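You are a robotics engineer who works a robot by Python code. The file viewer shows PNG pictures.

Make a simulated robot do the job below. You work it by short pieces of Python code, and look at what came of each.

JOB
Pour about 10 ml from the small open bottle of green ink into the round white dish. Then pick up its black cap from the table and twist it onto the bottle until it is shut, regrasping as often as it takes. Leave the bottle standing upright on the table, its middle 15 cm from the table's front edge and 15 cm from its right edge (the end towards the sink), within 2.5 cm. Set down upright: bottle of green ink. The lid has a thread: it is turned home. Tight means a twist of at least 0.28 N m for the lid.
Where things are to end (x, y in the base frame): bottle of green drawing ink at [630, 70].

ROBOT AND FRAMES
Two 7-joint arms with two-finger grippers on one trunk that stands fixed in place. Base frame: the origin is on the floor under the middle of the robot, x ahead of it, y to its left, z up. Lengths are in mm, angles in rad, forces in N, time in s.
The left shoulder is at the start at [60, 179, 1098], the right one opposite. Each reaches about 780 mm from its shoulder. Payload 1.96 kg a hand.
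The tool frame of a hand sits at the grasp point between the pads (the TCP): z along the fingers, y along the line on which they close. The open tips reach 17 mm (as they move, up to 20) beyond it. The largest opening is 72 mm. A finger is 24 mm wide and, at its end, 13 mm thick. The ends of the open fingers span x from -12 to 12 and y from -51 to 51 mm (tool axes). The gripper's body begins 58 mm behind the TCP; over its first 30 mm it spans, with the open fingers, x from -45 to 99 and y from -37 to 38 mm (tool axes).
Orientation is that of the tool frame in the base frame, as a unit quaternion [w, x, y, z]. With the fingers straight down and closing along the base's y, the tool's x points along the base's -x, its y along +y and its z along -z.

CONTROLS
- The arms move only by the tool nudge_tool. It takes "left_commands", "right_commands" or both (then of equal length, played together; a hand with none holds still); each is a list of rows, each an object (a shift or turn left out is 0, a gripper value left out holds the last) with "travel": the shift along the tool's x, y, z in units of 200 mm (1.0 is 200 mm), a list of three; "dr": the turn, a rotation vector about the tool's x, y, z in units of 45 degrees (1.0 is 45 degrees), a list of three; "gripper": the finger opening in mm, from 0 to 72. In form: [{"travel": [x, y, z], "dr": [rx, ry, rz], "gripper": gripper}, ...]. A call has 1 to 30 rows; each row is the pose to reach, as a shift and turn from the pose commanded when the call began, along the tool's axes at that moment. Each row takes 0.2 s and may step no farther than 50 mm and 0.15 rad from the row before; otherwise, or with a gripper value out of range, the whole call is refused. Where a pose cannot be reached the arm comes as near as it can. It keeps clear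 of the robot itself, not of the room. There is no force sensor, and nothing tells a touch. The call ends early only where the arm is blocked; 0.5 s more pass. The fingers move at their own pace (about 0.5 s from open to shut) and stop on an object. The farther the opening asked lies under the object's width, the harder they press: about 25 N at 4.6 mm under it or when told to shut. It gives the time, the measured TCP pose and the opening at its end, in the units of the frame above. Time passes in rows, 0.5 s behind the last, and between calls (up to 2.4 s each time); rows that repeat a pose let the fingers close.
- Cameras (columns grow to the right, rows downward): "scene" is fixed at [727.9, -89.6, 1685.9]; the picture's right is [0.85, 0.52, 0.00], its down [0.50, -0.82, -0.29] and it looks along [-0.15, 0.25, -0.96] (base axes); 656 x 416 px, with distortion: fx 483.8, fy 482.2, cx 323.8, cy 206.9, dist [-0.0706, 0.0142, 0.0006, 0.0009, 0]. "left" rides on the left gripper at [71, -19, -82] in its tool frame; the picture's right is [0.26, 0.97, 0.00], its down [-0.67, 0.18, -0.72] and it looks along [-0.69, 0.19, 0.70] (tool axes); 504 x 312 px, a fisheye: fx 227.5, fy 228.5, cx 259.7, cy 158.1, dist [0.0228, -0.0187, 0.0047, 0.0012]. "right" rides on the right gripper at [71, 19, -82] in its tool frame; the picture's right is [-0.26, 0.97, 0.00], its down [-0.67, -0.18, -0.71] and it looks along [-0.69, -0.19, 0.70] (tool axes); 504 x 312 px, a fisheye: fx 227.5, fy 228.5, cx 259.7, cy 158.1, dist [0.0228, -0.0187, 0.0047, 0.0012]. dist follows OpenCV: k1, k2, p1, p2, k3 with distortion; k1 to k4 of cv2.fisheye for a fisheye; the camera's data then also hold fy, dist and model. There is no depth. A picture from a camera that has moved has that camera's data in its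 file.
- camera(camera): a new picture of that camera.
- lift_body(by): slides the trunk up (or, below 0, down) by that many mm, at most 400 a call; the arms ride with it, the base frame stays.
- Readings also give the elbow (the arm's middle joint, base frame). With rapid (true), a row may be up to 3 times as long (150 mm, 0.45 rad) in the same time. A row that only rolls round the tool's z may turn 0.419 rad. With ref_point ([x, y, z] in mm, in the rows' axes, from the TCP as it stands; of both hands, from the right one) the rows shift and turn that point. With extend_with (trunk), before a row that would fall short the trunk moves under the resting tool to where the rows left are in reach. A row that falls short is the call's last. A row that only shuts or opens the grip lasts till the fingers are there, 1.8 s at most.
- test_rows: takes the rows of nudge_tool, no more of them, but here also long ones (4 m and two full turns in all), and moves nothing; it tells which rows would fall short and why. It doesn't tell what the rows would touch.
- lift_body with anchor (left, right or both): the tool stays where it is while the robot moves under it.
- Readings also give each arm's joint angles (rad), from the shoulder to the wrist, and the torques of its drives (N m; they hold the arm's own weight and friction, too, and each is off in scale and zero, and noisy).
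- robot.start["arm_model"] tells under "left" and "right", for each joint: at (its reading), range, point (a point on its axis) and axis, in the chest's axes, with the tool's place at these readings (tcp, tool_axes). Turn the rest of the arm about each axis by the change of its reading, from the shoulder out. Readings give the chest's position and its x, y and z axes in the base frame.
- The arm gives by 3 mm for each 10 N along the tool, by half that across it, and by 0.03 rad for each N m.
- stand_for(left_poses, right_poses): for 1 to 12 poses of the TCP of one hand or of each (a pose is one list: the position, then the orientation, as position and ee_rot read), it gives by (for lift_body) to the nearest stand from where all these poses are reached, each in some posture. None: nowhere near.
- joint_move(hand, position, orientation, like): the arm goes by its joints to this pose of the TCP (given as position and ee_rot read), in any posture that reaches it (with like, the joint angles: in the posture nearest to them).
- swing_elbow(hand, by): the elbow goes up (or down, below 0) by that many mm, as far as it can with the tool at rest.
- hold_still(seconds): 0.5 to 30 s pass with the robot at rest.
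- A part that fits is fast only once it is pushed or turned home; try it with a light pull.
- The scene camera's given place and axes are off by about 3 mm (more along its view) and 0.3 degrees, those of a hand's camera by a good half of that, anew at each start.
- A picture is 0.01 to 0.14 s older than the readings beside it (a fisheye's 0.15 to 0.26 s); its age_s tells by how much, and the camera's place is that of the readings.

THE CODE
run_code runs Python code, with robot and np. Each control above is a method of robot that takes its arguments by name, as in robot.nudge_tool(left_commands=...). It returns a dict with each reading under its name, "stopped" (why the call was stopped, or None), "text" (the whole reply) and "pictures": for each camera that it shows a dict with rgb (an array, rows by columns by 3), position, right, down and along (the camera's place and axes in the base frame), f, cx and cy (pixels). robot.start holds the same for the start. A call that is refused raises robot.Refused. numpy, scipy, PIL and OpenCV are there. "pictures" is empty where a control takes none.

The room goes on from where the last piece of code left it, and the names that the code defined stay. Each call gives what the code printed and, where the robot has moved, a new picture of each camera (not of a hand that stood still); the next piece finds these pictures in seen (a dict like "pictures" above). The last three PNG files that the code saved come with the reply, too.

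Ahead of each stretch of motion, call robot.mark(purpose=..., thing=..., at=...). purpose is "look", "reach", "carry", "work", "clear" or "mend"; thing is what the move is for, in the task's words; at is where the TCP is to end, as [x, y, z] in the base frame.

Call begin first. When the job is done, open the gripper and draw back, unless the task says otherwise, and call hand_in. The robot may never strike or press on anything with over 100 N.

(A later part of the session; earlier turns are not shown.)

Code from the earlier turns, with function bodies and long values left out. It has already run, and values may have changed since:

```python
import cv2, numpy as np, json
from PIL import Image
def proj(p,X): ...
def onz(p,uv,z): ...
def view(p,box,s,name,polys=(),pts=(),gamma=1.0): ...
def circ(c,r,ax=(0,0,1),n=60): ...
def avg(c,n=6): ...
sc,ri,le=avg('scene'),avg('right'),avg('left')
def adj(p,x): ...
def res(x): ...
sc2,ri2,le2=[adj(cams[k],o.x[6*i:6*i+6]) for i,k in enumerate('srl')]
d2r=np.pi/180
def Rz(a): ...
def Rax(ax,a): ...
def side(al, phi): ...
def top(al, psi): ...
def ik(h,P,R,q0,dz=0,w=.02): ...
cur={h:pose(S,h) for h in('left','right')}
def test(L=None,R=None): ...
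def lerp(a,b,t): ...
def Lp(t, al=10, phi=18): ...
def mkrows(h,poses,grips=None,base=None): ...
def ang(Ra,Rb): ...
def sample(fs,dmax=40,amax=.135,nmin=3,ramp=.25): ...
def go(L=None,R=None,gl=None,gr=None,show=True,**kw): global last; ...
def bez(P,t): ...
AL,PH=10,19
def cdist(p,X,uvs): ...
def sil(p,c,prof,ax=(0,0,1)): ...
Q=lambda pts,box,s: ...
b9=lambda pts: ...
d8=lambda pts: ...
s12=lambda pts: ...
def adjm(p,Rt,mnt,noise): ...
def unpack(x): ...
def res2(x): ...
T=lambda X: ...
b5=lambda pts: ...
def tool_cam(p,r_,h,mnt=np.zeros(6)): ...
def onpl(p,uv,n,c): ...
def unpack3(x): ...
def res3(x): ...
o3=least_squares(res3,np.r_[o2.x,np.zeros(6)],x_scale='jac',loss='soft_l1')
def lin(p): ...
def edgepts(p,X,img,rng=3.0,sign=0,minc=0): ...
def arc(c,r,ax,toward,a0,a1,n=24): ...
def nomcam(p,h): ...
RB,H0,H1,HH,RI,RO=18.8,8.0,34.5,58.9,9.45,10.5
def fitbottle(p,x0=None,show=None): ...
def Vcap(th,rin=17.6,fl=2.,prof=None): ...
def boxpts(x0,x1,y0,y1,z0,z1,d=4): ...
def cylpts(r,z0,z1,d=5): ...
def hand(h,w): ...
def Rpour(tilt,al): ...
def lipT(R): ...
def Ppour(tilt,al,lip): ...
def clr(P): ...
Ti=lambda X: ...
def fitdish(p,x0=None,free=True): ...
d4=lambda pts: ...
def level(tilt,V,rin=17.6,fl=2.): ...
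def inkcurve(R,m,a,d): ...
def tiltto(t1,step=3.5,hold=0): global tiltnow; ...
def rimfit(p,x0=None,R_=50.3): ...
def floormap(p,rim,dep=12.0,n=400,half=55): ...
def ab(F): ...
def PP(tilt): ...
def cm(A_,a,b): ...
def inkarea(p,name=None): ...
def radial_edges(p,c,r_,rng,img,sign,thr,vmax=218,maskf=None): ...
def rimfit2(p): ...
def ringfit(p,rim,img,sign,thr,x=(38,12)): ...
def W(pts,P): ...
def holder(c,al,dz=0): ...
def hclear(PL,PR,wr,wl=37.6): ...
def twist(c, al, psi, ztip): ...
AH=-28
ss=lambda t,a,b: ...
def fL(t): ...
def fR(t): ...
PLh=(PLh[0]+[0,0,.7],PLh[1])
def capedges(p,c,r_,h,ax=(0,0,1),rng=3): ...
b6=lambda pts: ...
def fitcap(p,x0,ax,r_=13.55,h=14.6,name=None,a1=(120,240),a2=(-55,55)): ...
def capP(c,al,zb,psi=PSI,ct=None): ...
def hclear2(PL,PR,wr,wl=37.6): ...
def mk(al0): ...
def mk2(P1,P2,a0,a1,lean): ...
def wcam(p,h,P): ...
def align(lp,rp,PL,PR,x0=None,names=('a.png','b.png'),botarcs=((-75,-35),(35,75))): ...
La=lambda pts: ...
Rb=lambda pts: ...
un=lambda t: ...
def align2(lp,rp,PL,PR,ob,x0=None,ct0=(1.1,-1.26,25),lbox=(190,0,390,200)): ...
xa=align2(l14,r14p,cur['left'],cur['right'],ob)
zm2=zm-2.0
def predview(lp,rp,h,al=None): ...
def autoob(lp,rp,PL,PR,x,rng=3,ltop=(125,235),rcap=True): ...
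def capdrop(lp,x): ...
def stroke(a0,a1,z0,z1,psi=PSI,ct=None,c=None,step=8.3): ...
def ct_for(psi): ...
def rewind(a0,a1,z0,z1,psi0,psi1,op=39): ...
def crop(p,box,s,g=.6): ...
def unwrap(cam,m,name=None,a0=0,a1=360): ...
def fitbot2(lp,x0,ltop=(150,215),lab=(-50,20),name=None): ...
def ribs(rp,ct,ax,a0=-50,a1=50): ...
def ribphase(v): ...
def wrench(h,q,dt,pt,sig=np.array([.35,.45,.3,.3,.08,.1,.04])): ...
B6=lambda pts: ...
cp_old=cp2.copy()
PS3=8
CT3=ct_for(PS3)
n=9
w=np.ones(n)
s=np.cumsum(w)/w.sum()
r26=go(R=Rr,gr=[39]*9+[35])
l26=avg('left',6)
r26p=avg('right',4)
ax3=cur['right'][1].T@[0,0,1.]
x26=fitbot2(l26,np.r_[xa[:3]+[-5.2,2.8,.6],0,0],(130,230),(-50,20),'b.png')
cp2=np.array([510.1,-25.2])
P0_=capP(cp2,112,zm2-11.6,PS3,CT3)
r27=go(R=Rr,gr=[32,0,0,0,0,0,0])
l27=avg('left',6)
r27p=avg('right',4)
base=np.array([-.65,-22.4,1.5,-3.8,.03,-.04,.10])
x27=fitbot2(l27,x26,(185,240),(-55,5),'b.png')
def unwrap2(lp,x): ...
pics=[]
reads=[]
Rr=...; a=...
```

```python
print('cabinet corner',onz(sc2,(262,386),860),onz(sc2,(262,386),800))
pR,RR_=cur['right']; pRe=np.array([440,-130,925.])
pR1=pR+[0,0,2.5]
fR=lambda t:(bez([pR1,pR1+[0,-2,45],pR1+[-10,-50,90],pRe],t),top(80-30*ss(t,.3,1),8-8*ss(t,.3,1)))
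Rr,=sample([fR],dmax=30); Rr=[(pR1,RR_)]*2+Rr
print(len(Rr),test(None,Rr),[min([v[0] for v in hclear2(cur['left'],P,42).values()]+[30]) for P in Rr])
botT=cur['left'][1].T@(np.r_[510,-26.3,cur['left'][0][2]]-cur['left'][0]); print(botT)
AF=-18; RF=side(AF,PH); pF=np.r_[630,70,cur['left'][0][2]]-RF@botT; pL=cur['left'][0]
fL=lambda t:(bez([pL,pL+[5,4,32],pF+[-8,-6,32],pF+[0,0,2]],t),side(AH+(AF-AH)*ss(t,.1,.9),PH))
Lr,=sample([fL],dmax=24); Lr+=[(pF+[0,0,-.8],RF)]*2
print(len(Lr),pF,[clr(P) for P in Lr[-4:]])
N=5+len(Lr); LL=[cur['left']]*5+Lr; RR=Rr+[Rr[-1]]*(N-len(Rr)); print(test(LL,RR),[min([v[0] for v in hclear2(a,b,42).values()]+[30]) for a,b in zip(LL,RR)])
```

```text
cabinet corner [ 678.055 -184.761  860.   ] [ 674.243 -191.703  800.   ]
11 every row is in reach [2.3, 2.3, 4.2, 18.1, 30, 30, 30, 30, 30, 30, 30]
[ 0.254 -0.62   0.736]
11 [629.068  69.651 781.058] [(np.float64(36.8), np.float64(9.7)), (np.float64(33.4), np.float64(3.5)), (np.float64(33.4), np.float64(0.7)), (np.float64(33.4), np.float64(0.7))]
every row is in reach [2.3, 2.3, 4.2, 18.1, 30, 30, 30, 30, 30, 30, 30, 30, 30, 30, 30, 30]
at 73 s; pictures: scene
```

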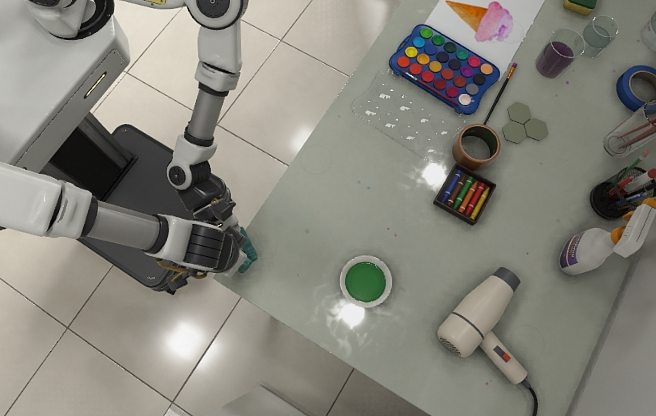

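```python
robot.mark(purpose='clear',thing='black cap',at=pRe.tolist())
r30=go(R=Rr,gr=[0,38,38,42]+[55]*(len(Rr)-4))
print('left',r30['left_position'],r30['left_grip_width'])
if r30['stopped'] is None:
    robot.mark(purpose='carry',thing='bottle of green ink',at=pF.tolist())
    r31=go(L=Lr)
    l31=avg('left',4); s31=avg('scene',3)
    view(l31,(170,20,370,220),5,'a.png',gamma=.6); view(s31,(250,190,400,320),6,'b.png',pts=[],gamma=.8)
```

```text
right at [ 438.8 -129.7  925.2] err [-1.2  0.3  0.2] [0.208 0.097 0.158] grip 55.2 
 q [-0.042, 0.442, 0.096, 1.979, -0.058, 0.721, -0.703] tq [-0.83, -16.24, 0.86, -4.2, -0.05, -0.03, 0.13]
t 76.6 stopped None chest [1.8, -0.3, 1097.2]
left [506.9, -26.3, 782.1] 34.3
left at [627.   70.2 782. ] err [-2.068  0.549  1.742] [-0.256 -0.008 -0.263] grip 34.3 
 q [0.553, 1.628, 0.824, 1.51, -0.454, -0.702, 2.367] tq [-1.26, -11.13, 6.54, -0.91, -0.38, -0.56, -0.08]
t 79.0 stopped None chest [1.7, -0.1, 1097.4]
at 79 s; pictures: scene, right, left, a.png, b.png
```

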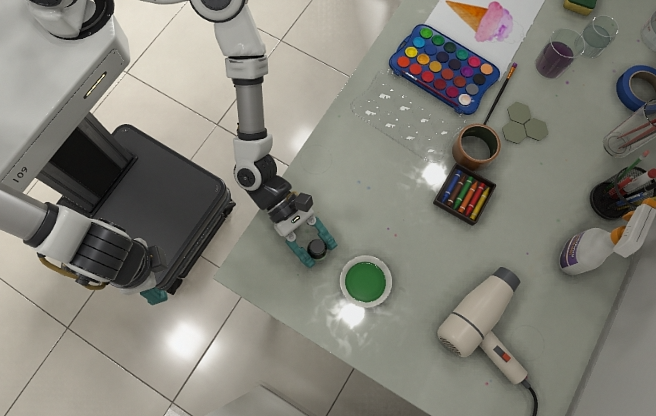

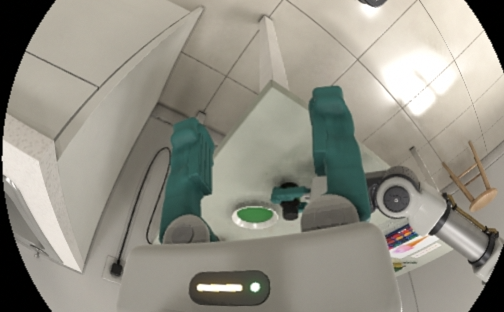

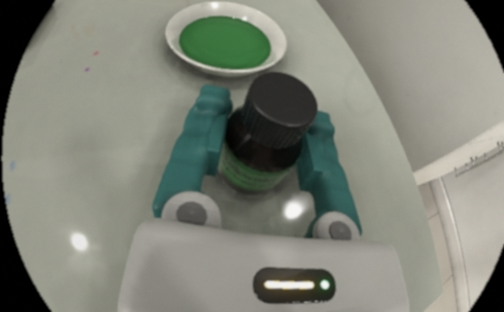

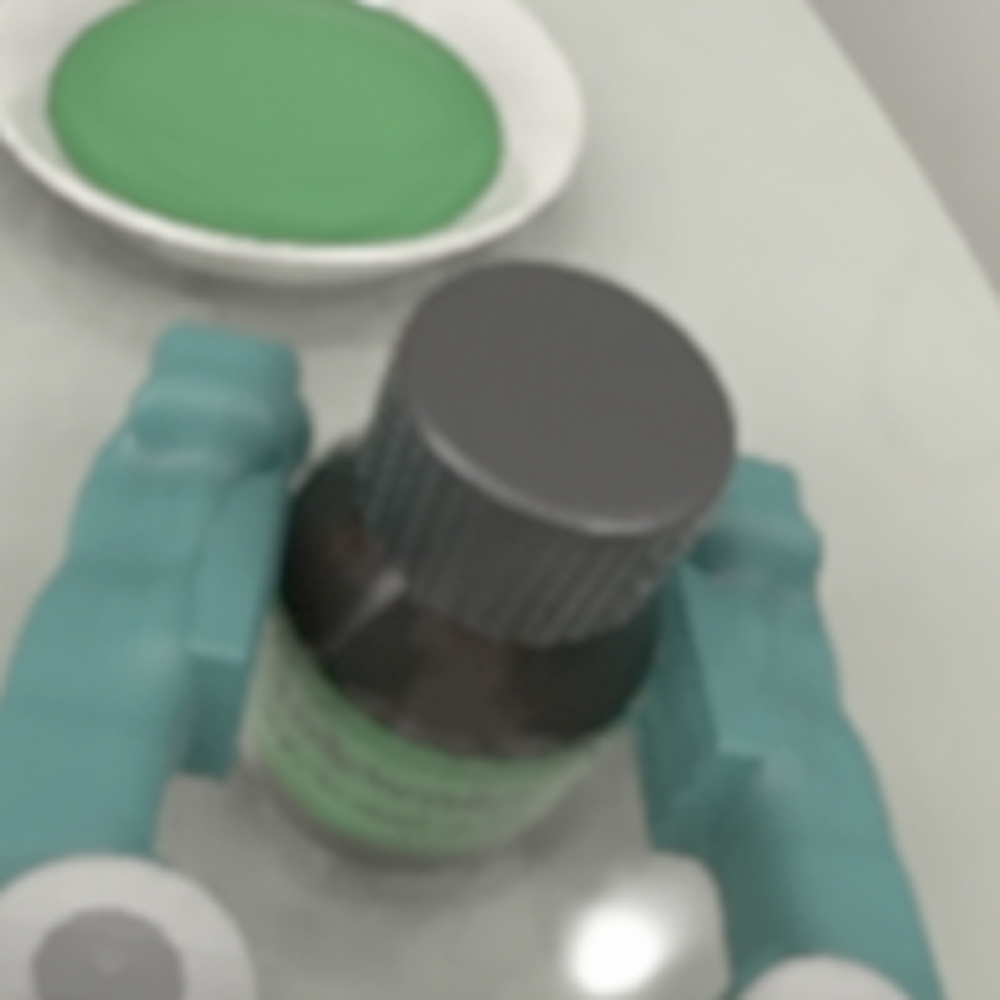

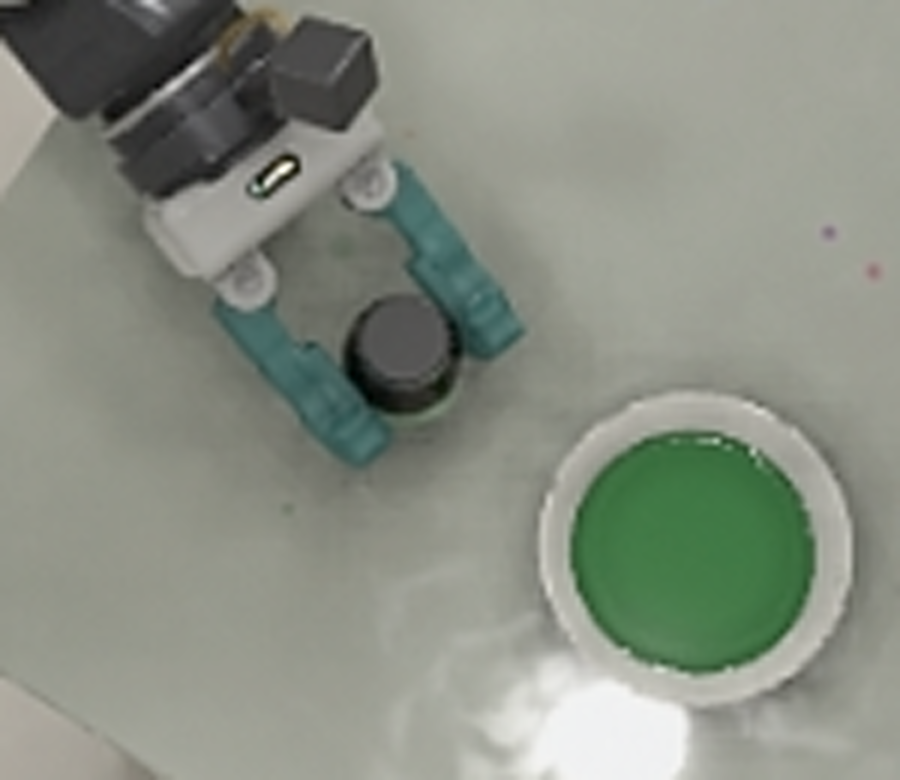

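```python
pL,RL=cur['left']; hzF=Rz(AF)@[1,0,0]; pE=pL-130*hzF+[0,0,110]
Lr,=sample([lambda t:(bez([pL,pL-60*hzF+[0,0,12],pL-105*hzF+[0,0,50],pE],t),RL)],dmax=28)
Lr=[(pL,RL)]*2+Lr+[Lr[-1]]; print(len(Lr),test(Lr))
robot.mark(purpose='clear',thing='bottle of green ink',at=pE.tolist())
r32=go(L=Lr,gl=[62]*len(Lr))
l32=avg('left',4); s32=avg('scene',4); r32p=avg('right',4)
sadj=adj(s32,o3.x[:6])
view(sadj,(270,200,420,330),6,'b.png',[(circ([630,70,751+61.3],13.5),(255,0,0)),(circ([630,70,751],18.8),(255,255,0))],gamma=.8)
view(l32,(170,20,370,220),5,'a.png',[(circ([630,70,751+61.3],13.5),(255,0,0)),(circ([630,70,751],18.8),(255,255,0))],gamma=.7)
d=np.abs(s32['f32']-sc['f32']).mean(2); Image.fromarray(np.concatenate([s32['rgb'],np.repeat((d*5).clip(0,255).astype(np.uint8)[...,None],3,2)],0)).resize((984,1248)).save('c.png')
```

```text
12 every row is in reach
left at [501.9 110.1 890.2] err [-3.531  0.276 -0.058] [-0.242  0.084 -0.274] grip 61.8 
 q [0.935, 1.22, 0.878, 2.283, -0.339, -0.911, 2.272] tq [-0.07, -8.03, 6.23, -0.27, -0.7, -0.88, -0.1]
t 82.1 stopped None chest [2.8, 0.6, 1097.4]
at 82 s; pictures: scene, left, b.png, a.png, c.png
```

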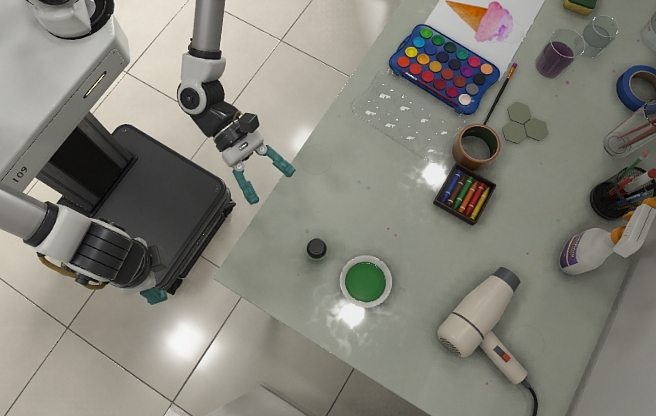

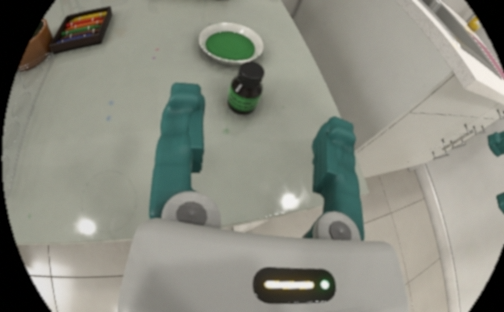

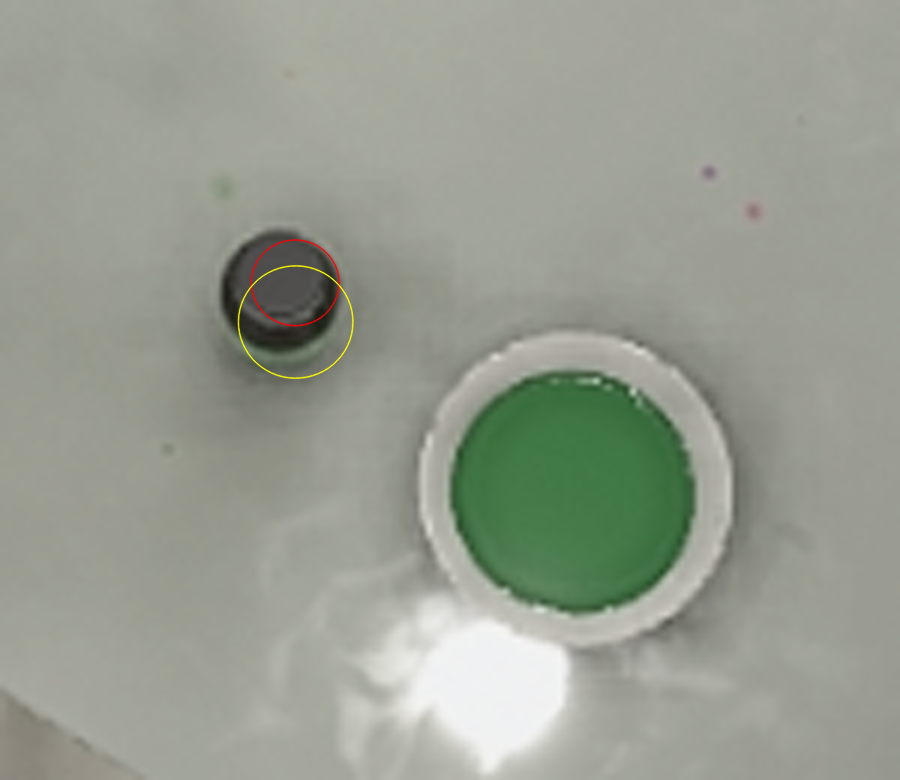

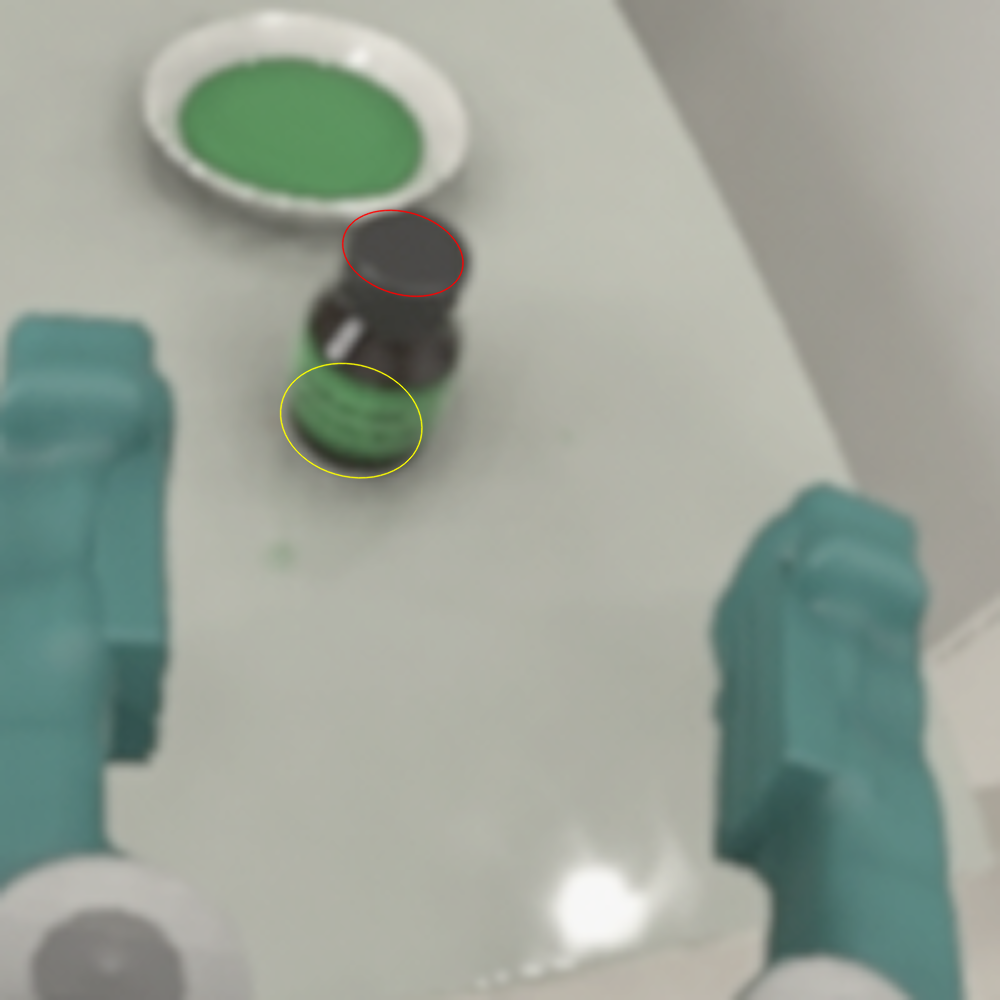

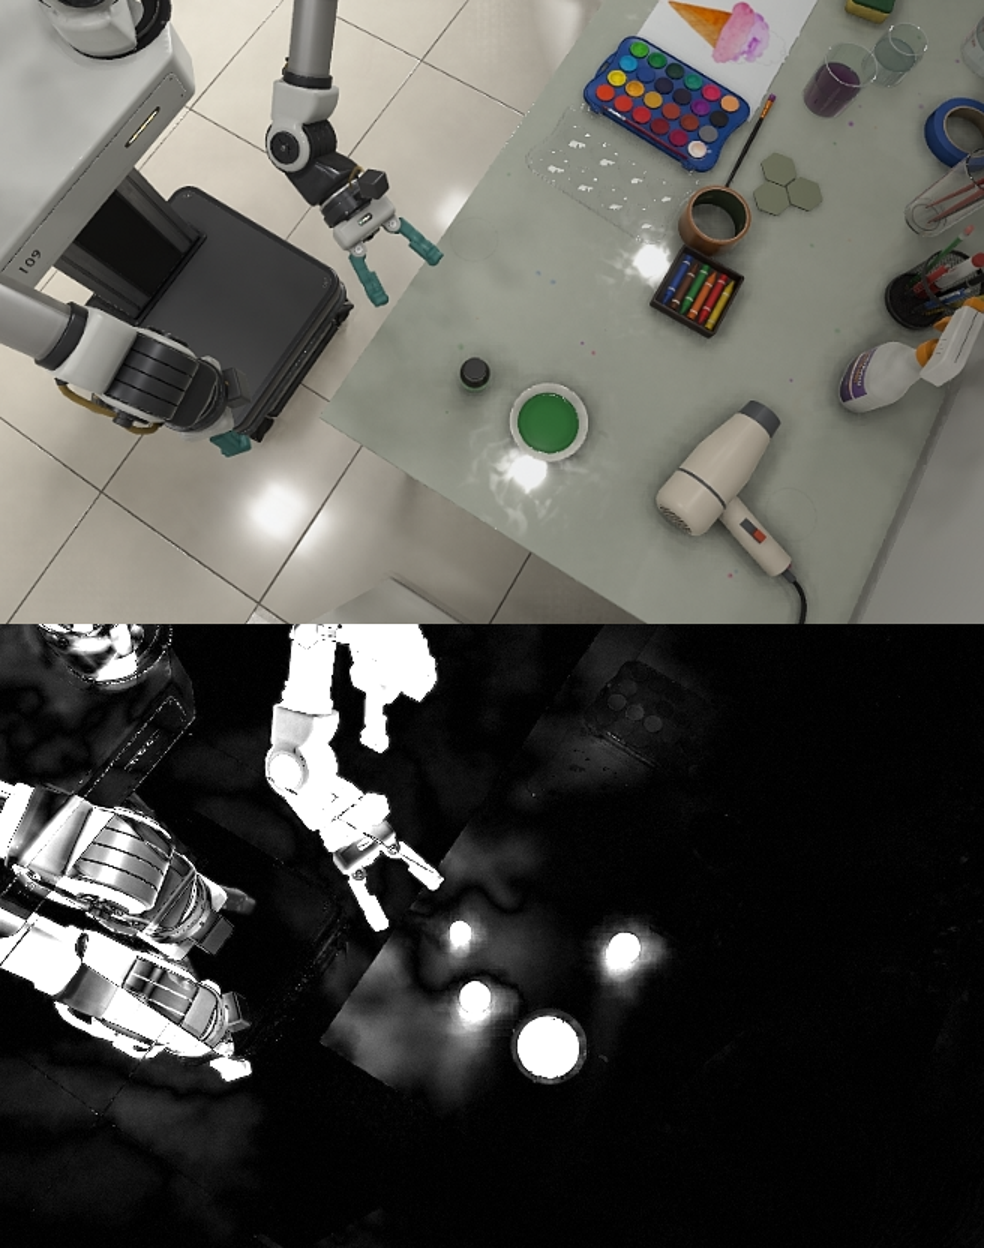

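Request:
hand_in()

```text
Handed in.
```

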